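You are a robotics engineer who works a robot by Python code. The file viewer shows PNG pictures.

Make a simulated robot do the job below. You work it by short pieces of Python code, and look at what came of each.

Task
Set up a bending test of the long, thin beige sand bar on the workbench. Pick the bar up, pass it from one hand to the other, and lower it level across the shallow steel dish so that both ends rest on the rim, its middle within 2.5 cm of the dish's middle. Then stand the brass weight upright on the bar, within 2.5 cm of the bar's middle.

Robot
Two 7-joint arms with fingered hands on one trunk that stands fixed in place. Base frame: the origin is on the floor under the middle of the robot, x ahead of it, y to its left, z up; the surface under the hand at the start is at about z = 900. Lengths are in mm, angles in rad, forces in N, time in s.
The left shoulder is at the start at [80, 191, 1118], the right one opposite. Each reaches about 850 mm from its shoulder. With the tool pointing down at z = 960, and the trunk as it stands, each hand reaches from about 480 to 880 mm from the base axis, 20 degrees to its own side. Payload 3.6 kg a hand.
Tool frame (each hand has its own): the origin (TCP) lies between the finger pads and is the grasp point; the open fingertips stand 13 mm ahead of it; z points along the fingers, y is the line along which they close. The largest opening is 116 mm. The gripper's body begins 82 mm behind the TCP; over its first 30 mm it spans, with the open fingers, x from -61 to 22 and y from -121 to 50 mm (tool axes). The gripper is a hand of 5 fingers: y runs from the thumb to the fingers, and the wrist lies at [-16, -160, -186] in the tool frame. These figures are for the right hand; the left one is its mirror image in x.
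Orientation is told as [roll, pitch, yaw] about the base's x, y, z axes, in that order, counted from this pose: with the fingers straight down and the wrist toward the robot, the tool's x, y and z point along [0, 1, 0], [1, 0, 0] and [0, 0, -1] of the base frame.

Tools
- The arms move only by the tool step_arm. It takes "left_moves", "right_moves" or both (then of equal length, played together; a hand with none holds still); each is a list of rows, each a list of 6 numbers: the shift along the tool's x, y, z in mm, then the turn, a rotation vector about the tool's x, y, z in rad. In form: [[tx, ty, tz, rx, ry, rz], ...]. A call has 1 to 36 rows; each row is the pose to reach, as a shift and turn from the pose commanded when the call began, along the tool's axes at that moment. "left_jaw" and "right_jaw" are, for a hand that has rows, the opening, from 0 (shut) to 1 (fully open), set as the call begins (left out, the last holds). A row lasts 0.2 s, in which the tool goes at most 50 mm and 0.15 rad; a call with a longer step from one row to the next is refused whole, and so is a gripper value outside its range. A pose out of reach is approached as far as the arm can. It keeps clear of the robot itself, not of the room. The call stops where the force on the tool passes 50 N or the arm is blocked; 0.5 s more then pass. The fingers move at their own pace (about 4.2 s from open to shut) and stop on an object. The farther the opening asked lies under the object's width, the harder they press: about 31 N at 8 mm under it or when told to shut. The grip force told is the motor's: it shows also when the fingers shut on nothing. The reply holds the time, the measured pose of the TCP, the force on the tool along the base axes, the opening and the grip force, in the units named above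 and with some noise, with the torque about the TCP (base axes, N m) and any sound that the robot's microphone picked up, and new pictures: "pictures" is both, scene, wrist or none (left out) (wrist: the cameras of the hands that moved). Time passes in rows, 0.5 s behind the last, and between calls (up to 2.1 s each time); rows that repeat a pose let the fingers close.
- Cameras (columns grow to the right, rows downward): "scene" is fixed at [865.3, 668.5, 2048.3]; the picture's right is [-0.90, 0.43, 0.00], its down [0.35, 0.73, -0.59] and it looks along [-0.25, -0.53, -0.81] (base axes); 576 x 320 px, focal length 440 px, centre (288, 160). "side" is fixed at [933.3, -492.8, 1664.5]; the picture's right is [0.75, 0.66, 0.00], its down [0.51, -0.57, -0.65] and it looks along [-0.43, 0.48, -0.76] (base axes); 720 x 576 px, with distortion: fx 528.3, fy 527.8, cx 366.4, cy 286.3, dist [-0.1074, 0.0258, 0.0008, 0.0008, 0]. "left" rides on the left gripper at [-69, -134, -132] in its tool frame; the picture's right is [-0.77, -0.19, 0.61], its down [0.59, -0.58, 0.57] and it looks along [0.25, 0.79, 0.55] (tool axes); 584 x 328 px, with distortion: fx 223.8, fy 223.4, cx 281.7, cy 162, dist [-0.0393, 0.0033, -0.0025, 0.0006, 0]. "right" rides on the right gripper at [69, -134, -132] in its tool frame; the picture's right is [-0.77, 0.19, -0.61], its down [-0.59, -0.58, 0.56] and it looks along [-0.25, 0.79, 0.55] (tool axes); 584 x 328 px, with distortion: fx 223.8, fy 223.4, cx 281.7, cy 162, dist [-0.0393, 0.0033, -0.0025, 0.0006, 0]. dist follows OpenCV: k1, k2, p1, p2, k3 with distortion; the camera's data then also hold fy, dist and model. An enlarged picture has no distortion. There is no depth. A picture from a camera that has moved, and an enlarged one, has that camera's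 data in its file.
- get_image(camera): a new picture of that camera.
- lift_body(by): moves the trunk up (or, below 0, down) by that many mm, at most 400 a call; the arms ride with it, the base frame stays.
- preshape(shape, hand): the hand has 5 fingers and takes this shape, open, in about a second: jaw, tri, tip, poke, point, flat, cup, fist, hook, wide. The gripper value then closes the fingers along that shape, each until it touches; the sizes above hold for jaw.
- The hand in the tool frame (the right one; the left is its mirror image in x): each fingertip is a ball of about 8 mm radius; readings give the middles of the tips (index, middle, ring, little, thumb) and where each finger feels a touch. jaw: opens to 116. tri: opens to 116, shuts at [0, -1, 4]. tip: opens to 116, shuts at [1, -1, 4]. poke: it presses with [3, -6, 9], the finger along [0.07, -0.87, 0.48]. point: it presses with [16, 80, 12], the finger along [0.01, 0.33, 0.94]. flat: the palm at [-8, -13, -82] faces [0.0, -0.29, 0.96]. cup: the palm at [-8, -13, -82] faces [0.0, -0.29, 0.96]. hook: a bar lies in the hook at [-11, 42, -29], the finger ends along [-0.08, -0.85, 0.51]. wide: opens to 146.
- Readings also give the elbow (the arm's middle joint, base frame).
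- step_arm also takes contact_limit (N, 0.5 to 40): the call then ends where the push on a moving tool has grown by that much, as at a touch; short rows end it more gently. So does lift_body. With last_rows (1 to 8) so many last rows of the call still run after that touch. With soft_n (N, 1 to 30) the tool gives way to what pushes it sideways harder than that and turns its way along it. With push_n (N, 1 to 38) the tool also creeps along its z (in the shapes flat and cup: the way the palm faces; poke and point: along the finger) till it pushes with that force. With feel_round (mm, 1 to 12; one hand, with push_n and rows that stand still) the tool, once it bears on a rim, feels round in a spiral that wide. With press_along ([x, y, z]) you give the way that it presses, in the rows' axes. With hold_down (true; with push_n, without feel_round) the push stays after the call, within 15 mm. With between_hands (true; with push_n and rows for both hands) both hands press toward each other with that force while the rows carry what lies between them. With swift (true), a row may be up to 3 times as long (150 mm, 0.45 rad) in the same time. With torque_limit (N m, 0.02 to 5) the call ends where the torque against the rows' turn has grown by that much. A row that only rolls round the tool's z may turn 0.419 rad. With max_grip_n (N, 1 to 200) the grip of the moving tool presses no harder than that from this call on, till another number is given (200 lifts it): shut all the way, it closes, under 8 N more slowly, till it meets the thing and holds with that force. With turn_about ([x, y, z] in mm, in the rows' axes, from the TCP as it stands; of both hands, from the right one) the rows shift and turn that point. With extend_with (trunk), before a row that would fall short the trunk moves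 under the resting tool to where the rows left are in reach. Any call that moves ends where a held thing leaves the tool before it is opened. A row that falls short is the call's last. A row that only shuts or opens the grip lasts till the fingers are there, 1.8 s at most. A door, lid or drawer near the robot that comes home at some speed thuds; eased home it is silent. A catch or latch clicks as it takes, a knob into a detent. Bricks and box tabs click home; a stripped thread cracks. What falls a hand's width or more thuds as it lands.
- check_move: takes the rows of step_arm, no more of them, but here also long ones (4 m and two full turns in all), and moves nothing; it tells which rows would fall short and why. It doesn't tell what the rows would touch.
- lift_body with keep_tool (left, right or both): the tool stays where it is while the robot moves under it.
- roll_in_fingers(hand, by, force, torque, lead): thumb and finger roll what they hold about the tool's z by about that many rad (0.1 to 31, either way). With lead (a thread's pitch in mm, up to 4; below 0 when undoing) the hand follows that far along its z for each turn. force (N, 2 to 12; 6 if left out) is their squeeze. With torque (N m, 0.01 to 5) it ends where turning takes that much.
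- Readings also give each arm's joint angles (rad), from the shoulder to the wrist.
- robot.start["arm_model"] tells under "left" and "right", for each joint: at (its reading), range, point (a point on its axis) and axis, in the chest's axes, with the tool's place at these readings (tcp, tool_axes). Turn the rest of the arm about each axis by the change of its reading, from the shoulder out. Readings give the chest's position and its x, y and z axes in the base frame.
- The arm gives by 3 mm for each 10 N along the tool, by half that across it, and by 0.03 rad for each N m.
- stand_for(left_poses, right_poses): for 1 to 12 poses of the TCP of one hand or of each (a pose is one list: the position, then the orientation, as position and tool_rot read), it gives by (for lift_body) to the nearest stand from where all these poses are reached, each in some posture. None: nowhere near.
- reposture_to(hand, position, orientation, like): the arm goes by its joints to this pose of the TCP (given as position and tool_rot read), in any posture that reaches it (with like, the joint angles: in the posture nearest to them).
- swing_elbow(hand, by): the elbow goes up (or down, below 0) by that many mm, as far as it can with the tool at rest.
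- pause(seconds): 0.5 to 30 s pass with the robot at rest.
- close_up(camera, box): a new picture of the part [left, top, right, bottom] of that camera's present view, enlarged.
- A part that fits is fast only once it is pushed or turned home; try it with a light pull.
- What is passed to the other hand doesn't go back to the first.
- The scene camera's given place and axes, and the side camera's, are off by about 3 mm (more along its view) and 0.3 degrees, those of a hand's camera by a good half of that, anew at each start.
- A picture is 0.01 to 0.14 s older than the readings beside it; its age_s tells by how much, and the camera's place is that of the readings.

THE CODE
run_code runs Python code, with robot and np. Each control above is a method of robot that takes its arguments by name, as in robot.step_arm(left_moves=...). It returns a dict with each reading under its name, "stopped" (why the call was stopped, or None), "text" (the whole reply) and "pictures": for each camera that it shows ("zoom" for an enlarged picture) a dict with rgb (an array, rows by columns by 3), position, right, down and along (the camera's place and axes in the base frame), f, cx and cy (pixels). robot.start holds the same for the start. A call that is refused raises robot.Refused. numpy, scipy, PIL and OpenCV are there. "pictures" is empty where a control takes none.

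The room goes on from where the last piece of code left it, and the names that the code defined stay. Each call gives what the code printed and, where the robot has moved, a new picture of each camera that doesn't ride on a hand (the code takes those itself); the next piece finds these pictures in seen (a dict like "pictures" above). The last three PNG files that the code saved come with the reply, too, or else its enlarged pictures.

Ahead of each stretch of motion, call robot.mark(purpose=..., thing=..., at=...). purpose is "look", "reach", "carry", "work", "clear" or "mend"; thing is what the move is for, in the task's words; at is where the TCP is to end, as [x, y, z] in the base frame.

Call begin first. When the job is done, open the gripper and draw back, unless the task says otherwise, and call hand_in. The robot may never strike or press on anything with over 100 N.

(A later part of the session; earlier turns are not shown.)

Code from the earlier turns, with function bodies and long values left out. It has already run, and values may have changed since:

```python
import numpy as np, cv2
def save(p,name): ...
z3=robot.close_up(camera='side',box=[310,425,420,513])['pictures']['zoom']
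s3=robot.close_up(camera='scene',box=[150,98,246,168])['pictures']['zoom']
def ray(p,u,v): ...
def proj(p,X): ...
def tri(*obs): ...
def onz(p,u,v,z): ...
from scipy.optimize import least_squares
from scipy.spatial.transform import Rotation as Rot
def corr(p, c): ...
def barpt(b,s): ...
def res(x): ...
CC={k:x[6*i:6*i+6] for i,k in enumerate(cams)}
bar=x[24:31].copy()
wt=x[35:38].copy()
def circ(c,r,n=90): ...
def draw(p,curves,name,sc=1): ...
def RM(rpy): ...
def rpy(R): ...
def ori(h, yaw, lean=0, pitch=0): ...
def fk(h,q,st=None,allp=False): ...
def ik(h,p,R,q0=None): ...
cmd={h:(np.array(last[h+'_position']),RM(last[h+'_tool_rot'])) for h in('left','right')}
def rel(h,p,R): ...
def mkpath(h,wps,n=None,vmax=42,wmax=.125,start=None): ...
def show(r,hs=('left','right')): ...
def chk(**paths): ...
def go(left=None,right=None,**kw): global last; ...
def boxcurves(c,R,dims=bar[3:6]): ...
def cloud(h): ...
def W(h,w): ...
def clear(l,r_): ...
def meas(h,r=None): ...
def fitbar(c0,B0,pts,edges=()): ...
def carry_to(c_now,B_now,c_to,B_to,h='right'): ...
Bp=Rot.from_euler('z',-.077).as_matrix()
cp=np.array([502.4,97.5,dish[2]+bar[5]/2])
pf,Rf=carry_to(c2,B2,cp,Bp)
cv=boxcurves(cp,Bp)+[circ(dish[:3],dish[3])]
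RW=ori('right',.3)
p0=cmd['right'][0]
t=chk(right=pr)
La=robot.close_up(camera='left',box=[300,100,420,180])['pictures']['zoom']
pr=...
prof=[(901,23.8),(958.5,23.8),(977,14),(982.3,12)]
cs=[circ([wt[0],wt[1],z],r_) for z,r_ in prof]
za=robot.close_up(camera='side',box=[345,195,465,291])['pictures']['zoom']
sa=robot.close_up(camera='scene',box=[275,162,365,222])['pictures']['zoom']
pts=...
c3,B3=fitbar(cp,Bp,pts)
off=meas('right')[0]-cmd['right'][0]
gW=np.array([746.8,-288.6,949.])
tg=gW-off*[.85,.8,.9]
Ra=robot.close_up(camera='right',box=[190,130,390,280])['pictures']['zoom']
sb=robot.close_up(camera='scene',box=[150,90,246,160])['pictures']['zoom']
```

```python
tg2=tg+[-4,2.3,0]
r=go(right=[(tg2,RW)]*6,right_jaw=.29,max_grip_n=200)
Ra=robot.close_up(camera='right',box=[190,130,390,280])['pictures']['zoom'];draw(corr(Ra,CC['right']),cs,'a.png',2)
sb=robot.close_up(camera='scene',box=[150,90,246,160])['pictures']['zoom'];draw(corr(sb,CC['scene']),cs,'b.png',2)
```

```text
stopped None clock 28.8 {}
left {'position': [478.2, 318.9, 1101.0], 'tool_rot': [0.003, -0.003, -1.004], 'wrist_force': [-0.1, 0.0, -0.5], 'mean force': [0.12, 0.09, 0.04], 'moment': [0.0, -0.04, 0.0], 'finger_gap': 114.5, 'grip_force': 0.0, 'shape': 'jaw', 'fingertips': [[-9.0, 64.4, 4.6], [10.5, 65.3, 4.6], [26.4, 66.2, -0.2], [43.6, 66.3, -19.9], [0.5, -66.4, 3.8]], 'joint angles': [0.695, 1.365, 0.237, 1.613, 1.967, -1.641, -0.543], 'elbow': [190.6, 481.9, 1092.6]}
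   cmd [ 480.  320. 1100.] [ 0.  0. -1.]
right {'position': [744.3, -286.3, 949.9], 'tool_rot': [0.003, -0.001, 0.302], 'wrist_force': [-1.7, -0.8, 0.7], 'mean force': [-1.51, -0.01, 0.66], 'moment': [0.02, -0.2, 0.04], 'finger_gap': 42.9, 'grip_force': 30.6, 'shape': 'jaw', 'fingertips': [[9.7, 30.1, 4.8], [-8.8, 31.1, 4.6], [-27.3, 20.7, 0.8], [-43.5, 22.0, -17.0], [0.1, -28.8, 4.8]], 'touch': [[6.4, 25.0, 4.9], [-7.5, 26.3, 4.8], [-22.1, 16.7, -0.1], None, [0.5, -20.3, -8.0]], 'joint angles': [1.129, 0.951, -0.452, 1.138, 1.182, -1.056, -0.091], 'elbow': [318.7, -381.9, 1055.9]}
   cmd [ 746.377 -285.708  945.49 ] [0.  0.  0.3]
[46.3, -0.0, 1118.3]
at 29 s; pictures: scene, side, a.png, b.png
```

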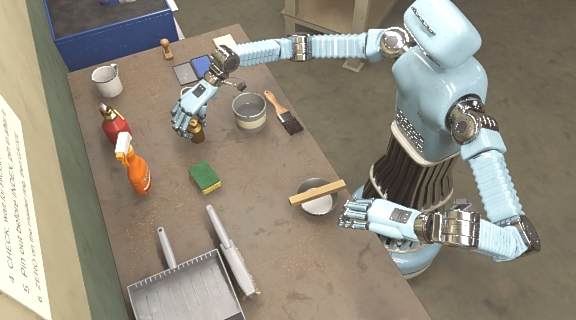

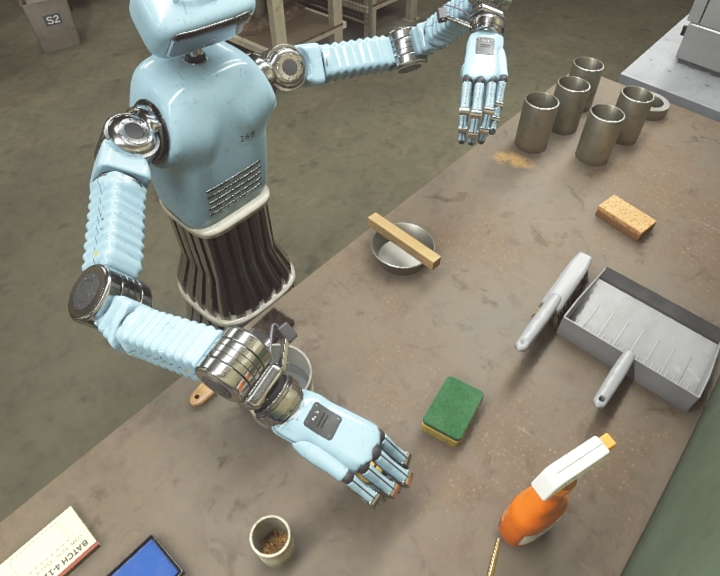

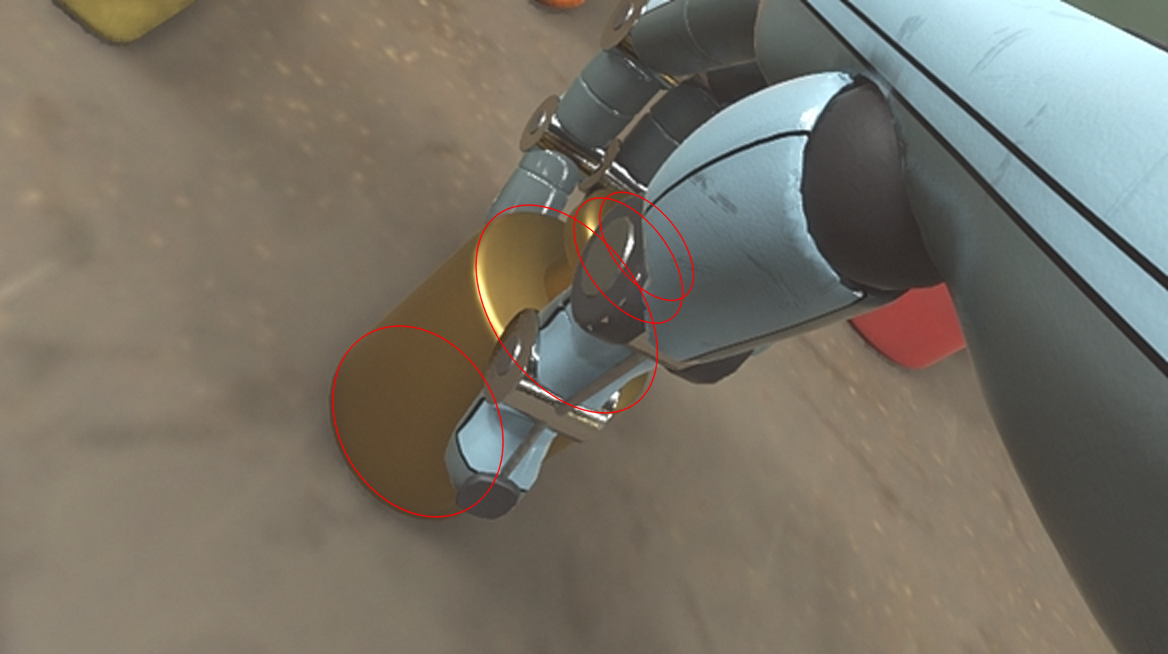

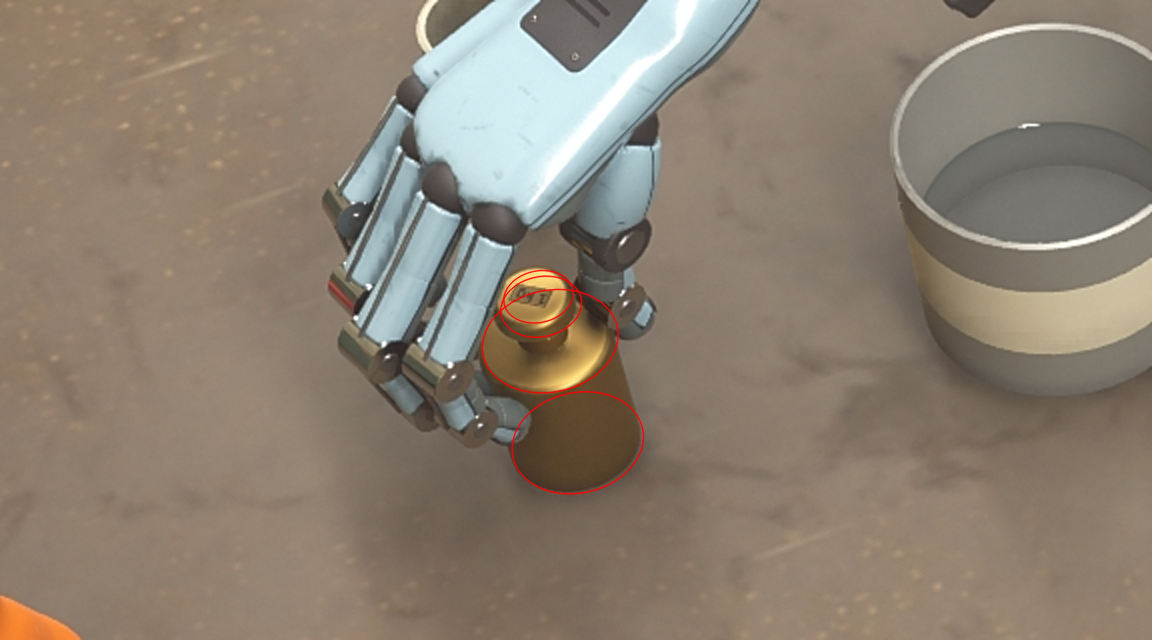

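```python
robot.mark(purpose='carry',thing='brass weight',at=[float(c3[0]),float(c3[1]),1007.])
r=go(right=mkpath('right',[(tg2+[0,0,32],RW)],n=4))
Ra=robot.close_up(camera='right',box=[190,130,390,280])['pictures']['zoom'];draw(corr(Ra,CC['right']),[],'a.png',2)
sb=robot.close_up(camera='scene',box=[150,90,246,160])['pictures']['zoom'];draw(corr(sb,CC['scene']),[],'b.png',2)
La=robot.close_up(camera='left',box=[250,20,350,100])['pictures']['zoom'];draw(La,[],'c.png',2)
```

```text
stopped None clock 30.1 {}
left {'position': [478.7, 318.5, 1100.2], 'tool_rot': [0.003, -0.001, -1.004], 'wrist_force': [0.1, 0.3, 0.5], 'moment': [-0.02, 0.0, 0.01], 'finger_gap': 114.5, 'grip_force': 0.1, 'shape': 'jaw', 'fingertips': [[-9.0, 64.4, 4.6], [10.5, 65.3, 4.6], [26.4, 66.2, -0.2], [43.6, 66.3, -19.9], [0.5, -66.4, 3.8]], 'joint angles': [0.696, 1.365, 0.237, 1.613, 1.969, -1.641, -0.543], 'elbow': [192.7, 482.8, 1089.8]}
   cmd [ 480.  320. 1100.] [ 0.  0. -1.]
right {'position': [745.6, -286.5, 980.2], 'tool_rot': [0.005, 0.004, 0.303], 'wrist_force': [-1.0, 0.8, -9.0], 'moment': [0.0, 0.02, 0.01], 'finger_gap': 42.6, 'grip_force': 31.2, 'shape': 'jaw', 'fingertips': [[9.0, 29.0, 6.1], [-10.0, 30.4, 6.9], [-27.7, 18.7, -0.7], [-43.5, 22.0, -17.0], [0.2, -28.0, 4.7]], 'touch': [[8.1, 25.4, 4.3], [-8.7, 26.1, 4.9], [-22.0, 17.0, -1.0], None, [-0.5, -18.9, -7.4]], 'joint angles': [1.189, 0.962, -0.449, 1.129, 1.189, -1.119, -0.082], 'elbow': [324.4, -383.6, 1073.9]}
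   cmd [ 746.377 -285.708  977.49 ] [0.  0.  0.3]
[46.4, -0.3, 1117.7]
at 30 s; pictures: scene, side, a.png, b.png, c.png
```

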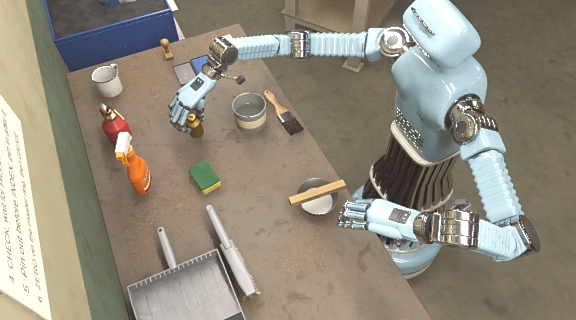

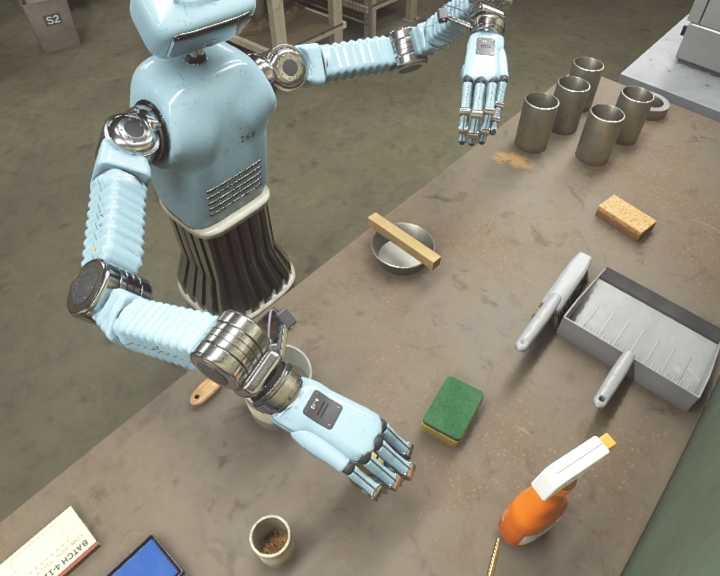

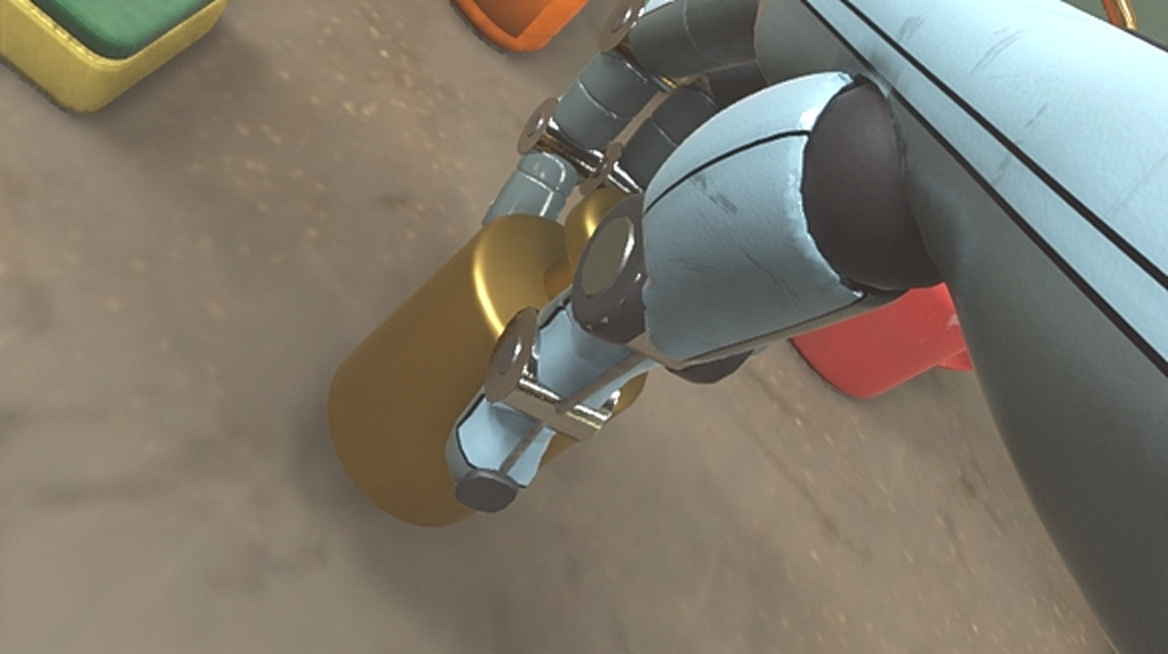

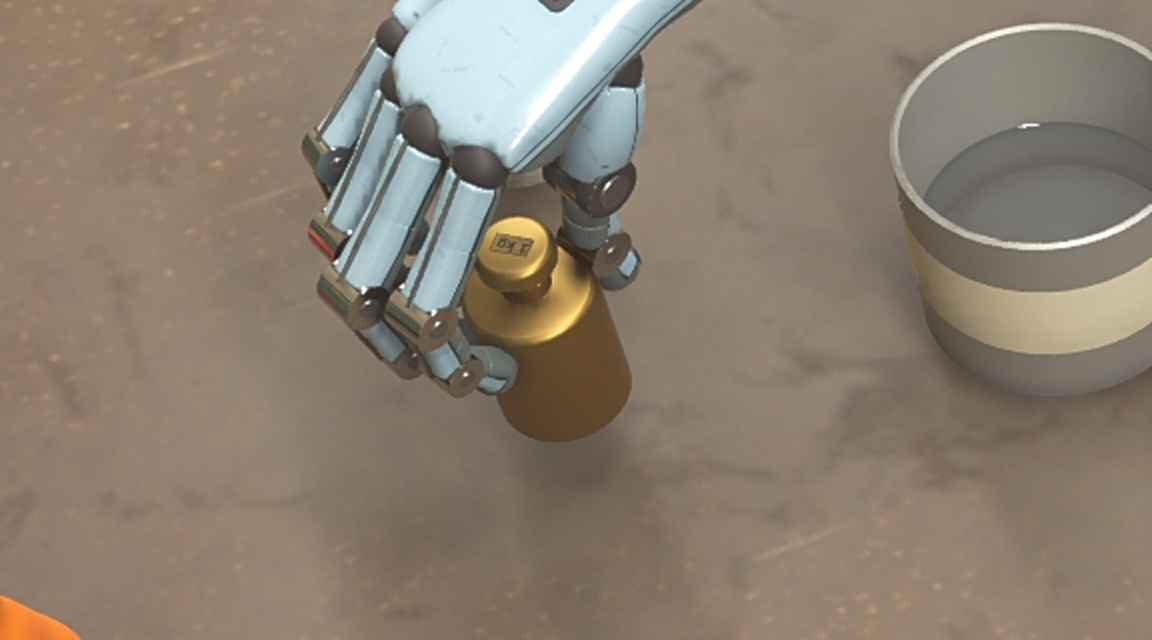

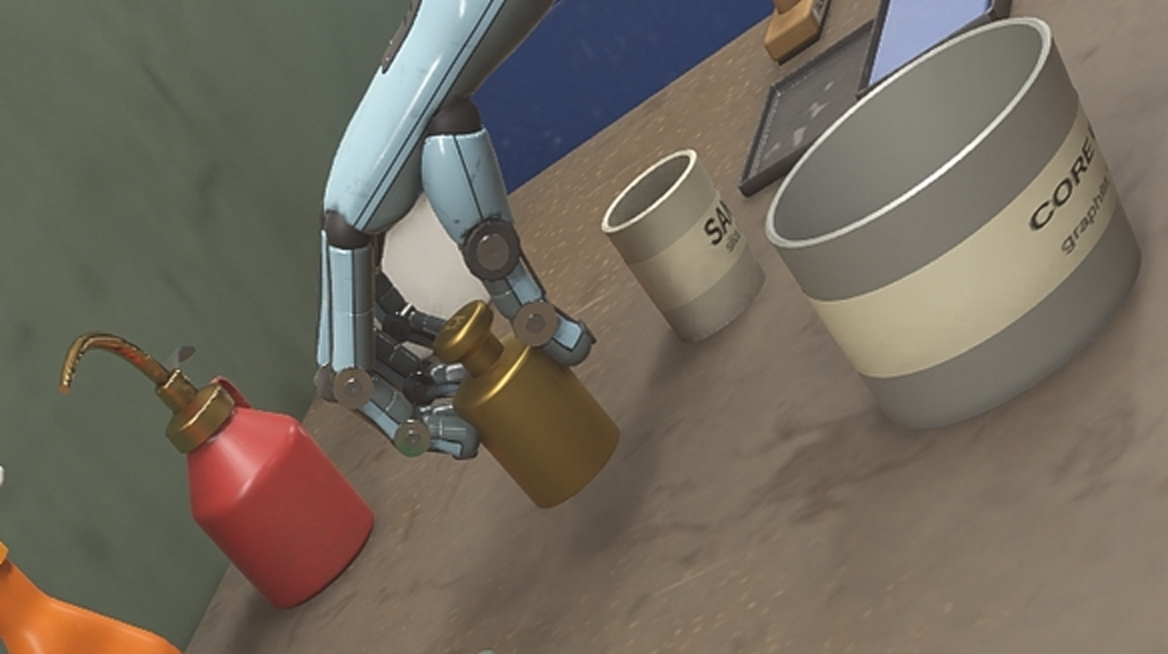

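```python
RWt=23.8;HW=81.3
def fitw(b0,tops,sides,arcs):
    def ax(x):
        n=np.array([x[3],x[4],1.]);return n/np.linalg.norm(n)
    def f(x):
        b=x[:3];n=ax(x);o=[]
        for k,p,sc,uv in tops:
            O,d=ray(corr(p,CC[k]),*((np.array(uv)+.5)/sc-.5));o+=list(np.cross(b+HW*n-O,d))
        for k,p,sc,uvs in sides:
            for uv in uvs:
                O,d=ray(corr(p,CC[k]),*((np.array(uv)+.5)/sc-.5));m=np.cross(d,n);o.append(abs((b-O)@m)/np.linalg.norm(m)-RWt)
        e1=np.cross(n,[0,1,0]);e1/=np.linalg.norm(e1);e2=np.cross(n,e1)
        for k,p,sc,uvs in arcs:
            for uv in uvs:
                O,d=ray(corr(p,CC[k]),*((np.array(uv)+.5)/sc-.5));X=O+d*((b-O)@n)/(d@n);rad=(X-b)/np.linalg.norm(X-b)
                m=np.cross(d,np.cross(n,rad));m/=np.linalg.norm(m);o.append((np.linalg.norm(X-b)-RWt)*abs(m@rad))
        return np.array(o)
    s=least_squares(f,np.r_[b0,0,0]);print('res',s.fun);return s.x[:3],ax(s.x)
def wcurves(b,n):
    Rw=Rot.align_vectors([n],[[0,0,1]])[0].as_matrix()
    return [b+circ([0,0,z-901],r_)@Rw.T for z,r_ in prof]
b1,n1=fitw([746,-288,930],[('scene',sb,2,(511,245)),('left',La,2,(456,327))],
 [('left',La,2,[(572,366),(614,424),(486,446),(532,498)]),('scene',sb,2,[(606,297),(629,370)]),('right',Ra,2,[(470,241),(355,350)])],
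 [('left',La,2,[(552,507),(590,482),(618,445)]),('scene',sb,2,[(556,442),(610,421),(520,429)]),('right',Ra,2,[(328,405),(360,488),(430,527)])])
print(b1,n1);p,Q=meas('right');print('in tool',Q.T@(b1-p),Q.T@n1)
draw(corr(La,CC['left']),wcurves(b1,n1),'a.png',2);draw(corr(Ra,CC['right']),wcurves(b1,n1),'b.png',2)
```

```text
res [-2.355  0.466 -0.171  1.986  0.667  1.572  0.137 -1.671  0.6    0.55   1.002  0.003  0.24   0.508  1.218  1.185  0.821 -1.792 -1.722 -2.332  0.307
 -0.348 -0.534]
[ 746.868 -288.538  928.703] [0.067 0.023 0.998]
in tool [-2.581  0.808 51.482] [ 0.007  0.067 -0.998]
at 30 s; pictures: a.png, b.png
```

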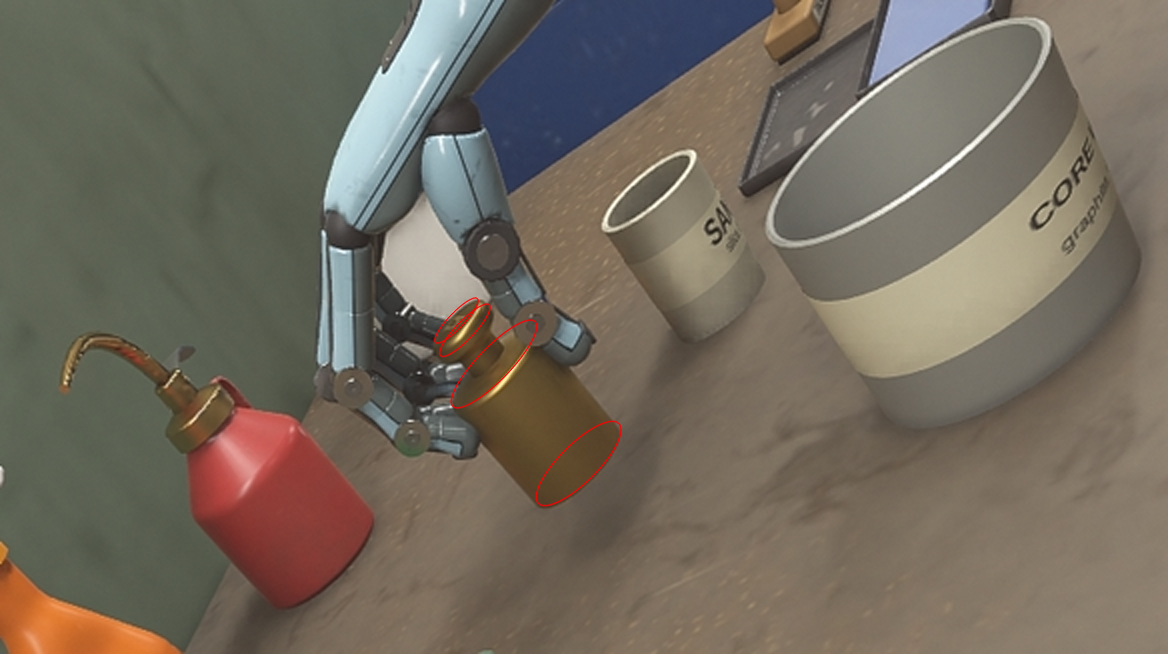

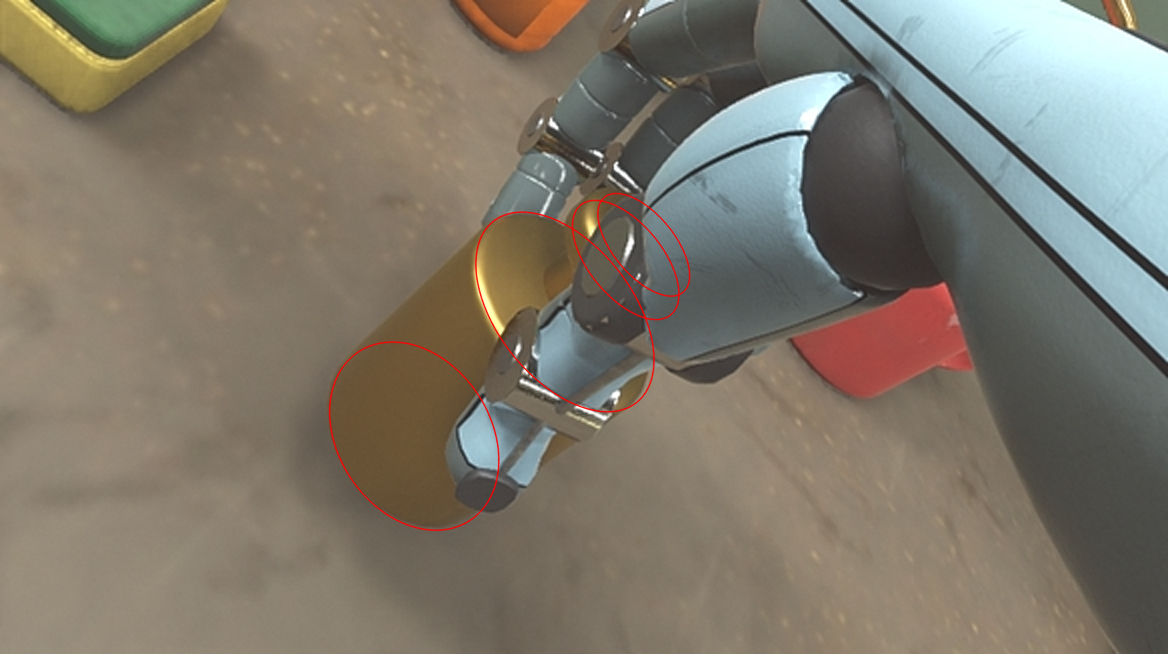

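```python
RP=ori('right',.6,0,.067);bt=np.array([-2.2,.8,51.3]);top=np.array([c3[0],c3[1],c3[2]+bar[5]/2])
hovW=top+[0,0,20]-RP@bt+[.8,.8,-3]
p0=cmd['right'][0]
pr=mkpath('right',[(p0+[-22,38,48],ori('right',.33,0,.01)),(hovW+[35,-55,22],ori('right',.56,0,.06)),(hovW,RP)],vmax=32)
print(len(pr),hovW);t=chk(right=pr);print(t)
if t.startswith('every'):
    r=go(right=pr,pictures='wrist')
Ra=robot.close_up(camera='right',box=[170,130,390,300])['pictures']['zoom']
sb=robot.close_up(camera='scene',box=[275,150,365,215])['pictures']['zoom']
La=robot.close_up(camera='left',box=[300,85,420,175])['pictures']['zoom']
za=robot.close_up(camera='side',box=[345,180,465,276])['pictures']['zoom']
p,Q=meas('right');cw=wcurves(p+Q@bt,Q@[.007,.067,-.998])
draw(corr(Ra,CC['right']),cw+boxcurves(c3,B3),'a.png',2);draw(corr(sb,CC['scene']),[],'b.png',2);draw(corr(La,CC['left']),[],'c.png',2)
```

```text
18 [ 498.631   96.795 1025.742]
every row is in reach
right fingertips at the last pose, as now bent (base frame): [[517.0, 119.0, 1026.0], [529.0, 105.0, 1026.0], [529.0, 83.0, 1032.0], [540.0, 71.0, 1049.0], [475.0, 80.0, 1023.0]]
stopped None clock 34.3 {}
left {'position': [477.9, 318.8, 1101.2], 'tool_rot': [0.001, -0.003, -1.004], 'wrist_force': [0.5, 0.9, 0.6], 'moment': [-0.02, 0.01, 0.01], 'finger_gap': 114.5, 'grip_force': 0.0, 'shape': 'jaw', 'fingertips': [[-9.0, 64.4, 4.6], [10.5, 65.3, 4.6], [26.4, 66.2, -0.2], [43.6, 66.3, -19.9], [0.5, -66.4, 3.8]], 'joint angles': [0.696, 1.367, 0.239, 1.614, 1.969, -1.641, -0.539], 'elbow': [192.7, 482.8, 1089.8]}
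   cmd [ 480.  320. 1100.] [ 0.  0. -1.]
right {'position': [497.0, 94.7, 1029.5], 'tool_rot': [-0.001, -0.063, 0.601], 'wrist_force': [0.2, 0.5, -9.2], 'moment': [-0.02, 0.03, 0.01], 'finger_gap': 43.1, 'grip_force': 30.5, 'shape': 'jaw', 'fingertips': [[9.2, 30.3, 4.8], [-10.0, 30.4, 6.9], [-28.0, 19.5, -1.2], [-43.5, 22.0, -17.0], [0.2, -27.7, 5.0]], 'touch': [[7.4, 25.9, 5.0], [-8.8, 25.8, 4.8], [-22.8, 15.5, 0.7], None, [0.5, -19.0, -7.0]], 'joint angles': [1.386, 0.611, -0.74, 2.161, 0.822, -1.585, 0.951], 'elbow': [386.0, -270.4, 1072.2]}
   cmd [ 498.631   96.795 1025.742] [ 0.    -0.067  0.6  ]
[47.0, -0.0, 1117.2]
at 34 s; pictures: scene, side, a.png, b.png, c.png
```

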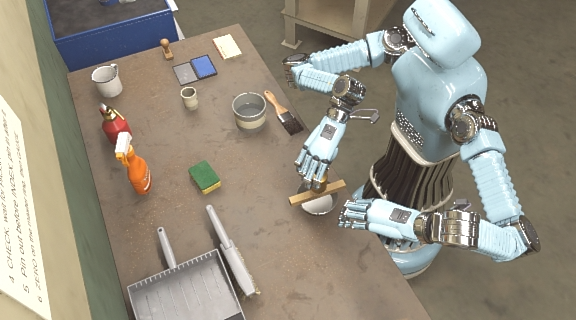

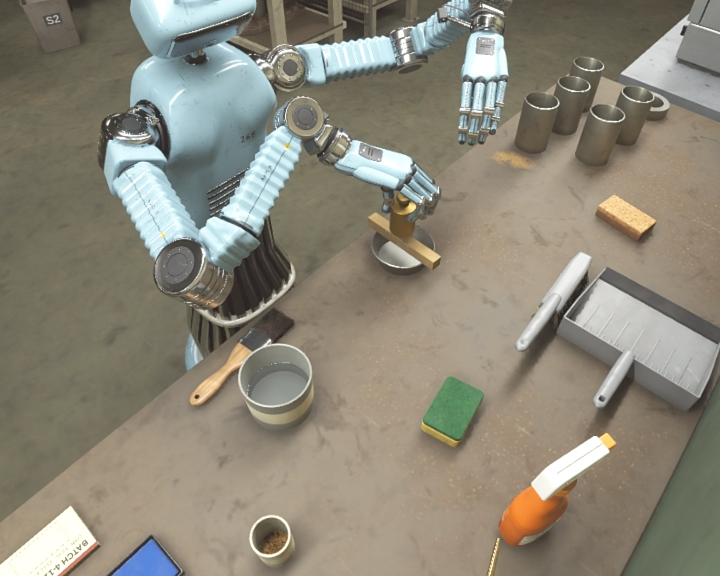

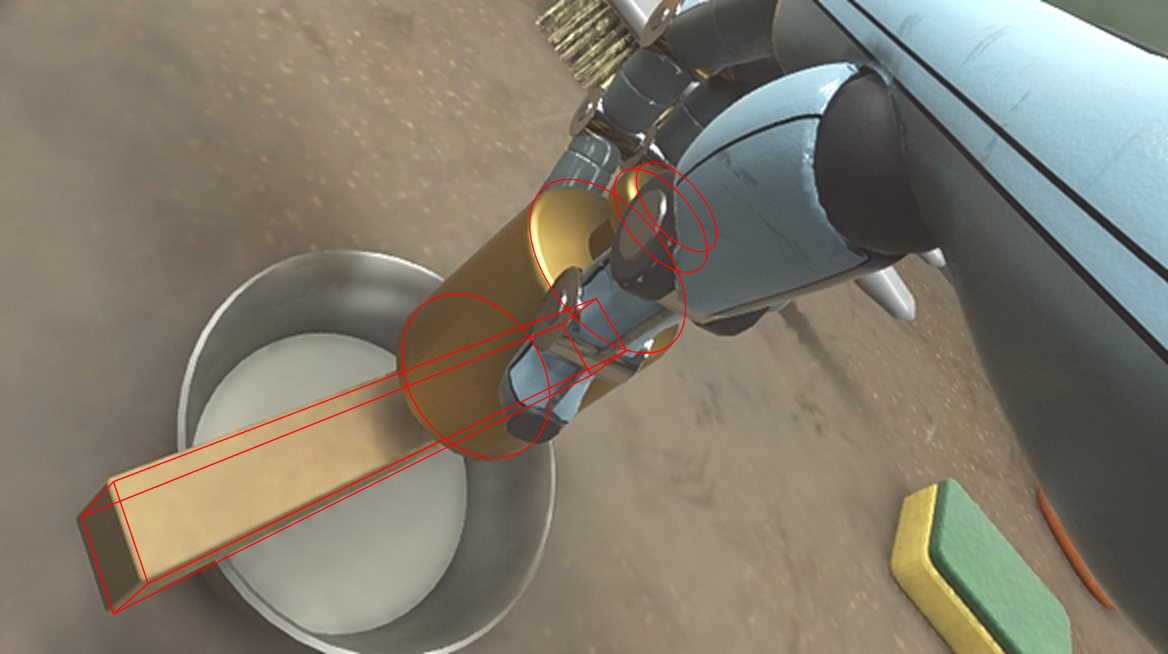

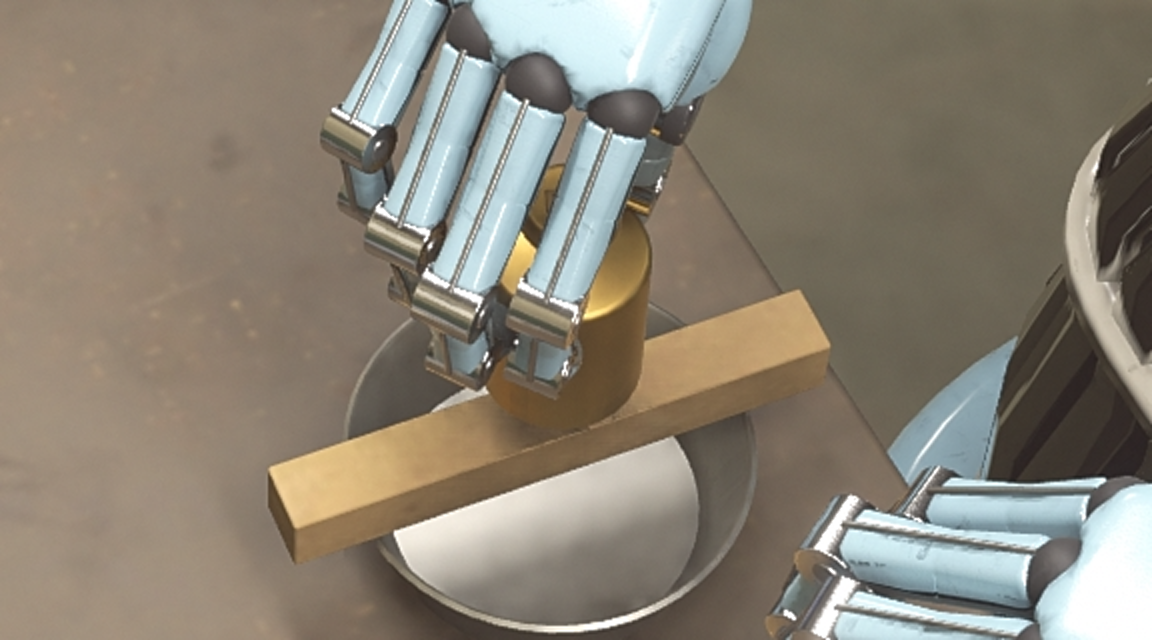

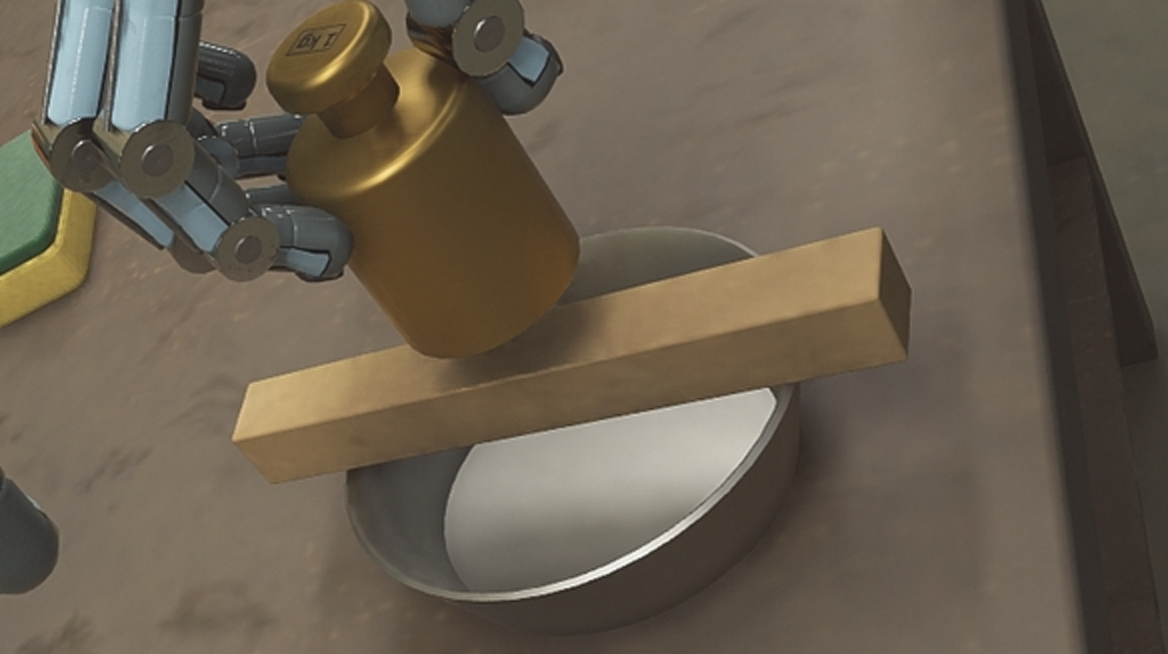

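```python
draw(corr(za,CC['side']),[],'a.png',1.5);draw(corr(za,CC['side']),cw+boxcurves(c3,B3),'b.png',1.5);draw(corr(La,CC['left']),cw+boxcurves(c3,B3),'c.png',2)
print(p+Q@bt,top)
```

```text
[501.595  95.121 978.354] [502.567  96.57  957.61 ]
at 34 s; pictures: a.png, b.png, c.png
```

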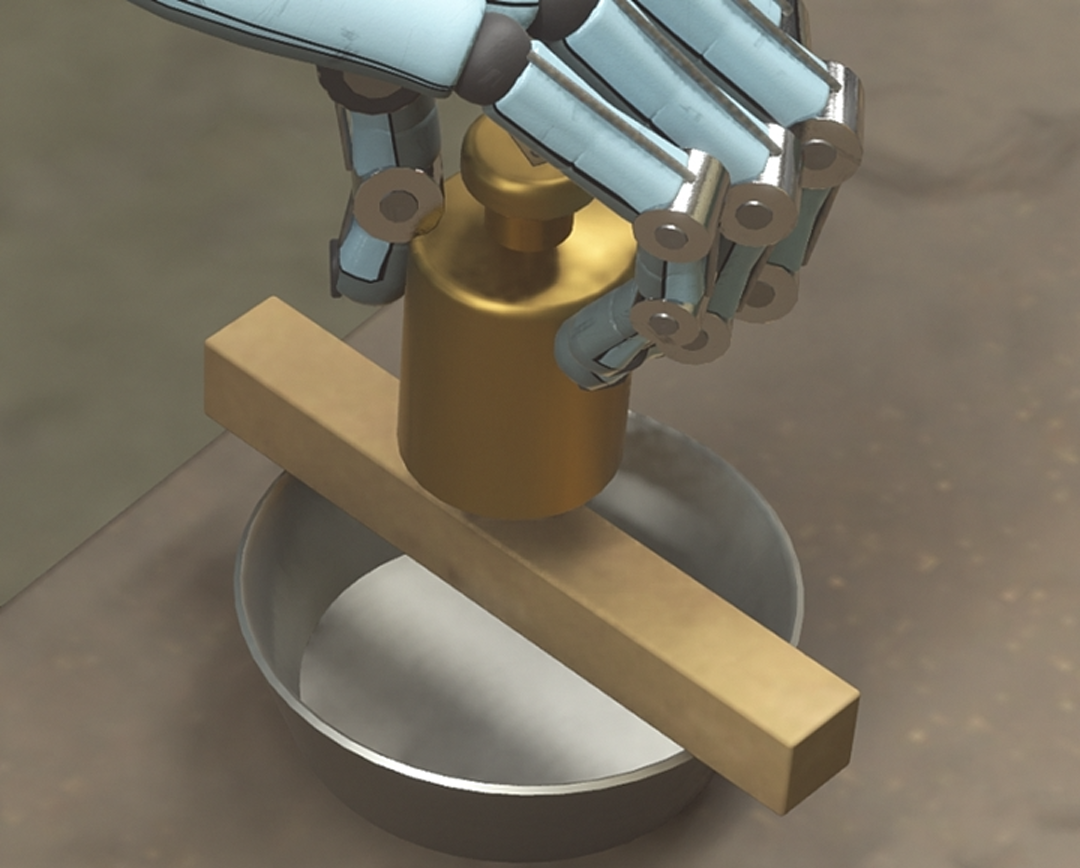

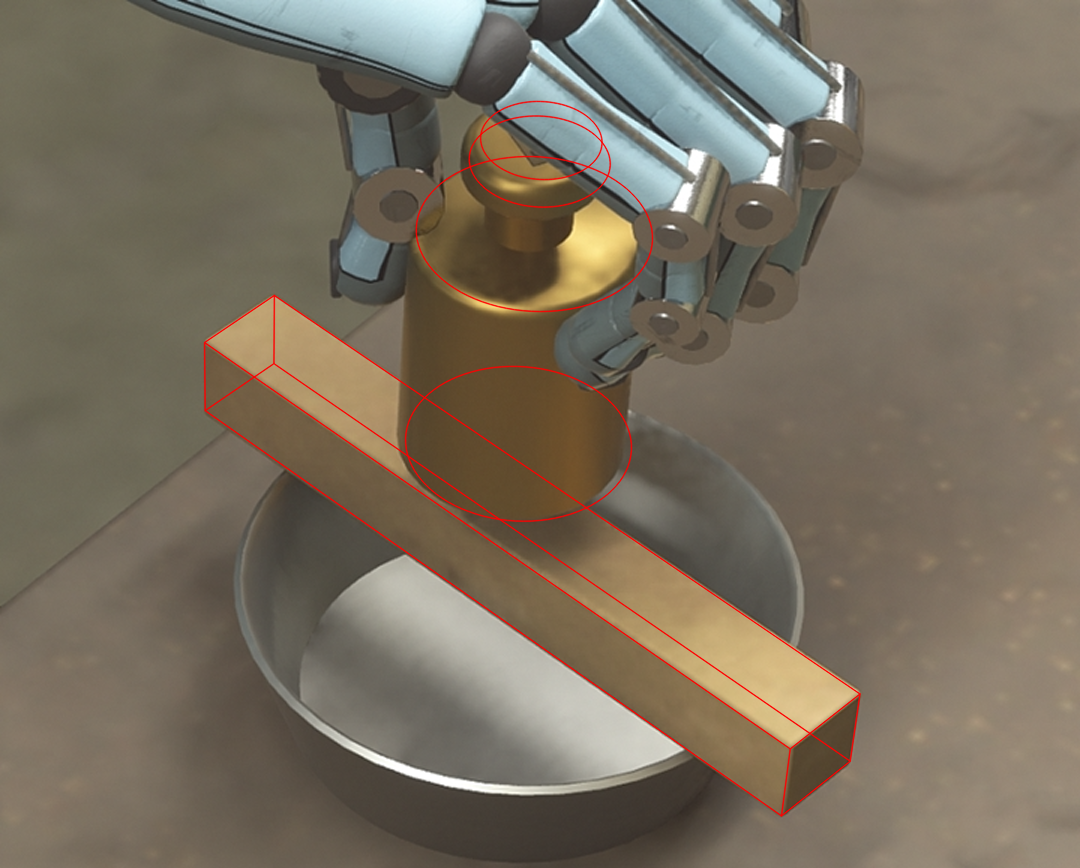

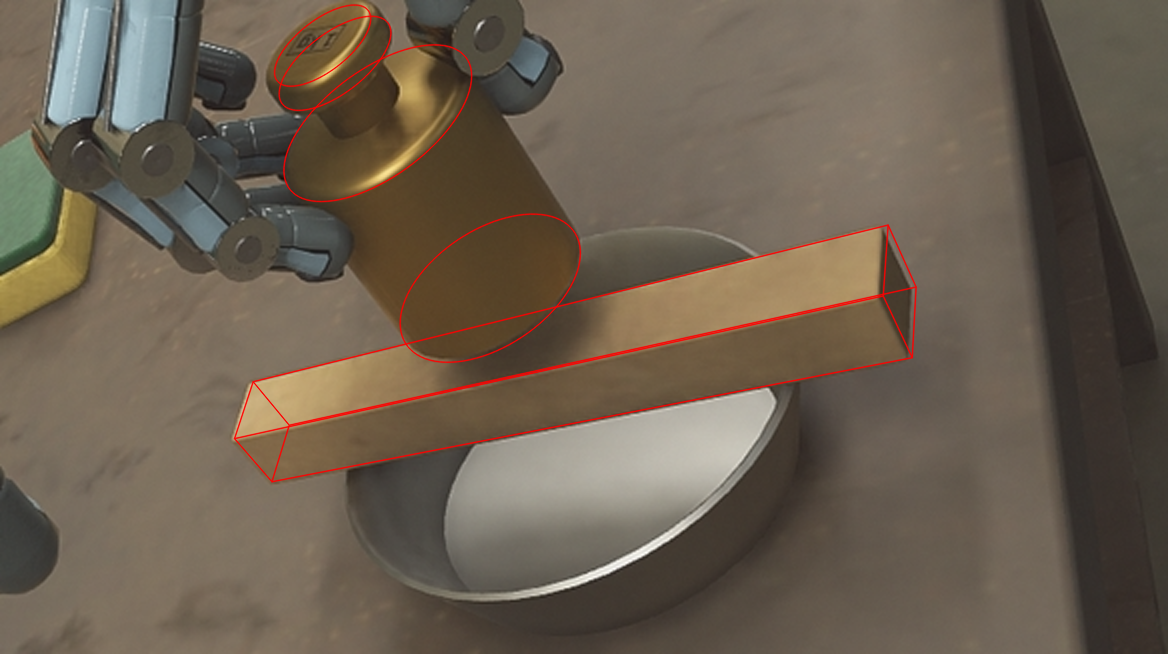

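```python
sh=lambda L,d:[(a+d[0],b+d[1]) for a,b in L]
dl=(3,-1.5);dr=(3,2)
b2,n2=fitw(p+Q@bt,[('left',La,2,(317+3,41-1.5))],
 [('left',La,2,sh([(507,122),(574,229),(352,270),(402,336)],dl)),('side',za,1.5,[(405,310),(398,425),(632,380),(627,435)]),('scene',sb,2,[(651,275),(644,355)]),('right',Ra,2,sh([(525,211),(420,307)],dr))],
 [('left',La,2,sh([(450,358),(520,333),(570,283),(580,250)],dl)),('side',za,1.5,[(520,519),(440,499),(600,492)]),('scene',sb,2,[(560,430),(610,415),(510,415)]),('right',Ra,2,sh([(398,360),(490,460),(430,430)],dr))])
print(b2,n2,'offset in bar frame',B3.T@(b2-top))
cw=wcurves(b2,n2)
draw(corr(za,CC['side']),cw,'a.png',1.5);draw(corr(sb,CC['scene']),cw+boxcurves(c3,B3),'b.png',2)
```

```text
res [ 0.153  0.     0.137 -0.071 -0.326  0.099  0.195  0.152  0.206  0.038  0.258  0.076  0.321 -0.489 -0.413  0.087  0.108  0.211 -0.027 -0.351 -0.227
 -0.275  0.01  -0.422  0.178  0.247  0.057  0.101]
[500.497  94.205 978.815] [ 0.017 -0.003  1.   ] offset in bar frame [-1.918 -2.27  21.23 ]
at 34 s; pictures: a.png, b.png
```

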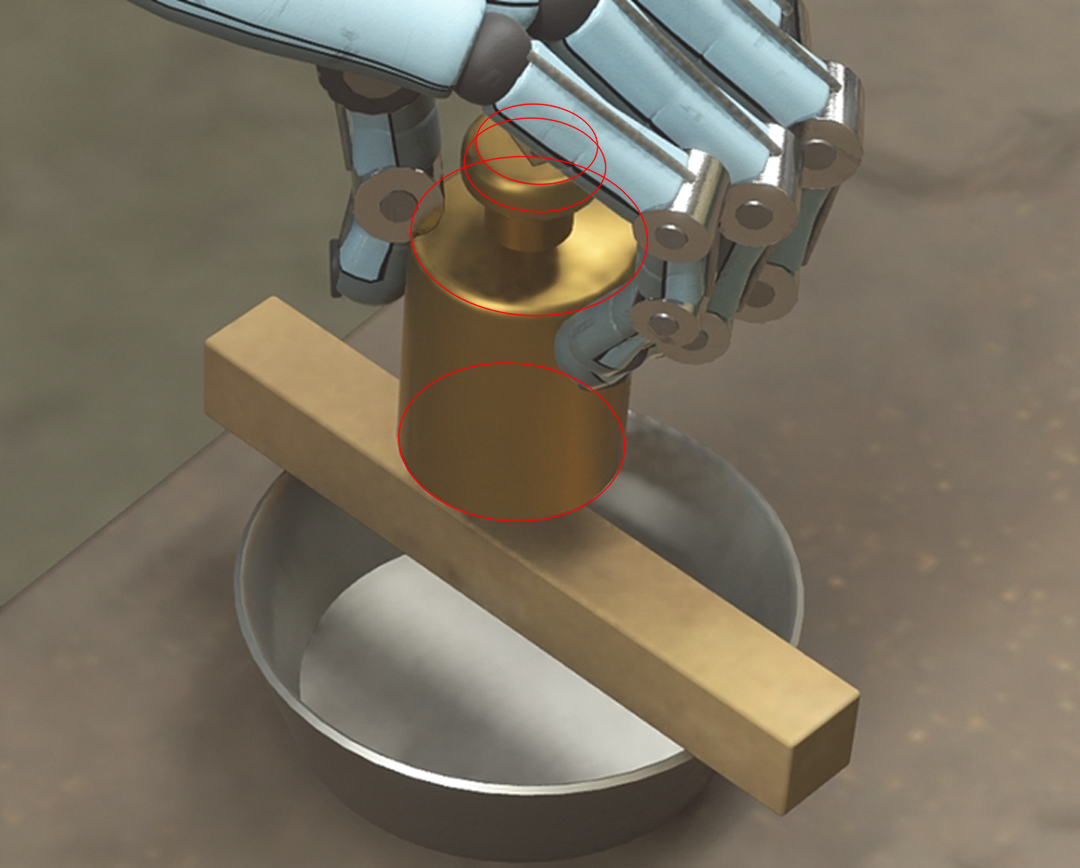

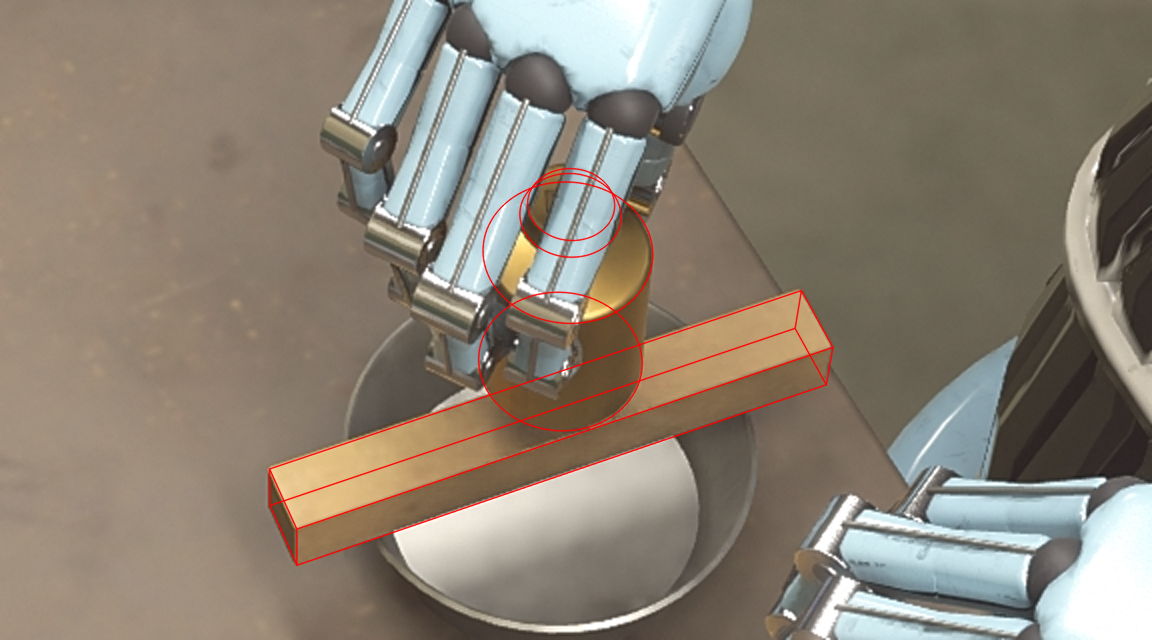

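```python
Bw=Rot.align_vectors([n2],[[0,0,1]])[0].as_matrix()
pw,Rw_=carry_to(b2,Bw,top+[-.3,-.2,0],np.eye(3));print(pw,rpy(Rw_))
zs=(4.5,2.5,1,-.3,-1.5,-2.6,-3.6,-4.6,-5.6,-6.6)
pr=mkpath('right',[(pw+[0,0,7.5],Rw_)],n=3)+[(pw+[0,0,z],Rw_) for z in zs]
r=go(right=pr,contact_limit=7)
sb=robot.close_up(camera='scene',box=[275,150,365,215])['pictures']['zoom']
La=robot.close_up(camera='left',box=[300,85,420,175])['pictures']['zoom']
za=robot.close_up(camera='side',box=[345,180,465,276])['pictures']['zoom']
cw=wcurves(top,np.array([0,0,1.]))+boxcurves(c3,B3)
draw(corr(za,CC['side']),cw,'a.png',1.5);draw(corr(sb,CC['scene']),cw,'b.png',2);draw(corr(La,CC['left']),cw,'c.png',2)
```

```text
[ 499.612   99.117 1004.49 ] [-0.012 -0.079  0.601]
stopped stopped in row 11 (right hand): the force on the tool changed by as much as was asked; the commanded pose now lies on the row's line, as far along as the tool got clock 37.2 {}
left {'position': [477.6, 318.7, 1101.2], 'tool_rot': [0.001, -0.003, -1.004], 'wrist_force': [0.4, 0.2, 0.2], 'moment': [0.0, -0.02, 0.02], 'finger_gap': 114.5, 'grip_force': 0.1, 'shape': 'jaw', 'fingertips': [[-9.0, 64.4, 4.6], [10.5, 65.3, 4.6], [26.4, 66.2, -0.2], [43.6, 66.3, -19.9], [0.5, -66.4, 3.8]], 'joint angles': [0.696, 1.365, 0.239, 1.614, 1.969, -1.641, -0.541], 'elbow': [192.7, 482.8, 1089.8]}
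   cmd [ 480.  320. 1100.] [ 0.  0. -1.]
right {'position': [499.1, 98.1, 1008.6], 'tool_rot': [-0.012, -0.073, 0.6], 'wrist_force': [-0.6, -0.6, -6.0], 'moment': [-0.03, 0.05, 0.01], 'finger_gap': 42.4, 'grip_force': 31.0, 'shape': 'jaw', 'fingertips': [[9.0, 29.2, 5.0], [-9.1, 30.8, 6.0], [-28.0, 19.5, -1.2], [-43.5, 22.0, -17.0], [-0.2, -28.2, 4.8]], 'touch': [[7.4, 24.7, 5.1], [-8.6, 25.9, 5.7], [-23.4, 17.8, 0.8], None, [-0.8, -19.5, -6.6]], 'joint angles': [1.349, 0.607, -0.785, 2.171, 0.752, -1.552, 0.956], 'elbow': [381.8, -273.9, 1059.9]}
   cmd [ 499.1   98.1 1008.6] [-0.012 -0.073  0.6  ]
[46.6, -0.1, 1117.6]
at 37 s; pictures: scene, side, a.png, b.png, c.png
```

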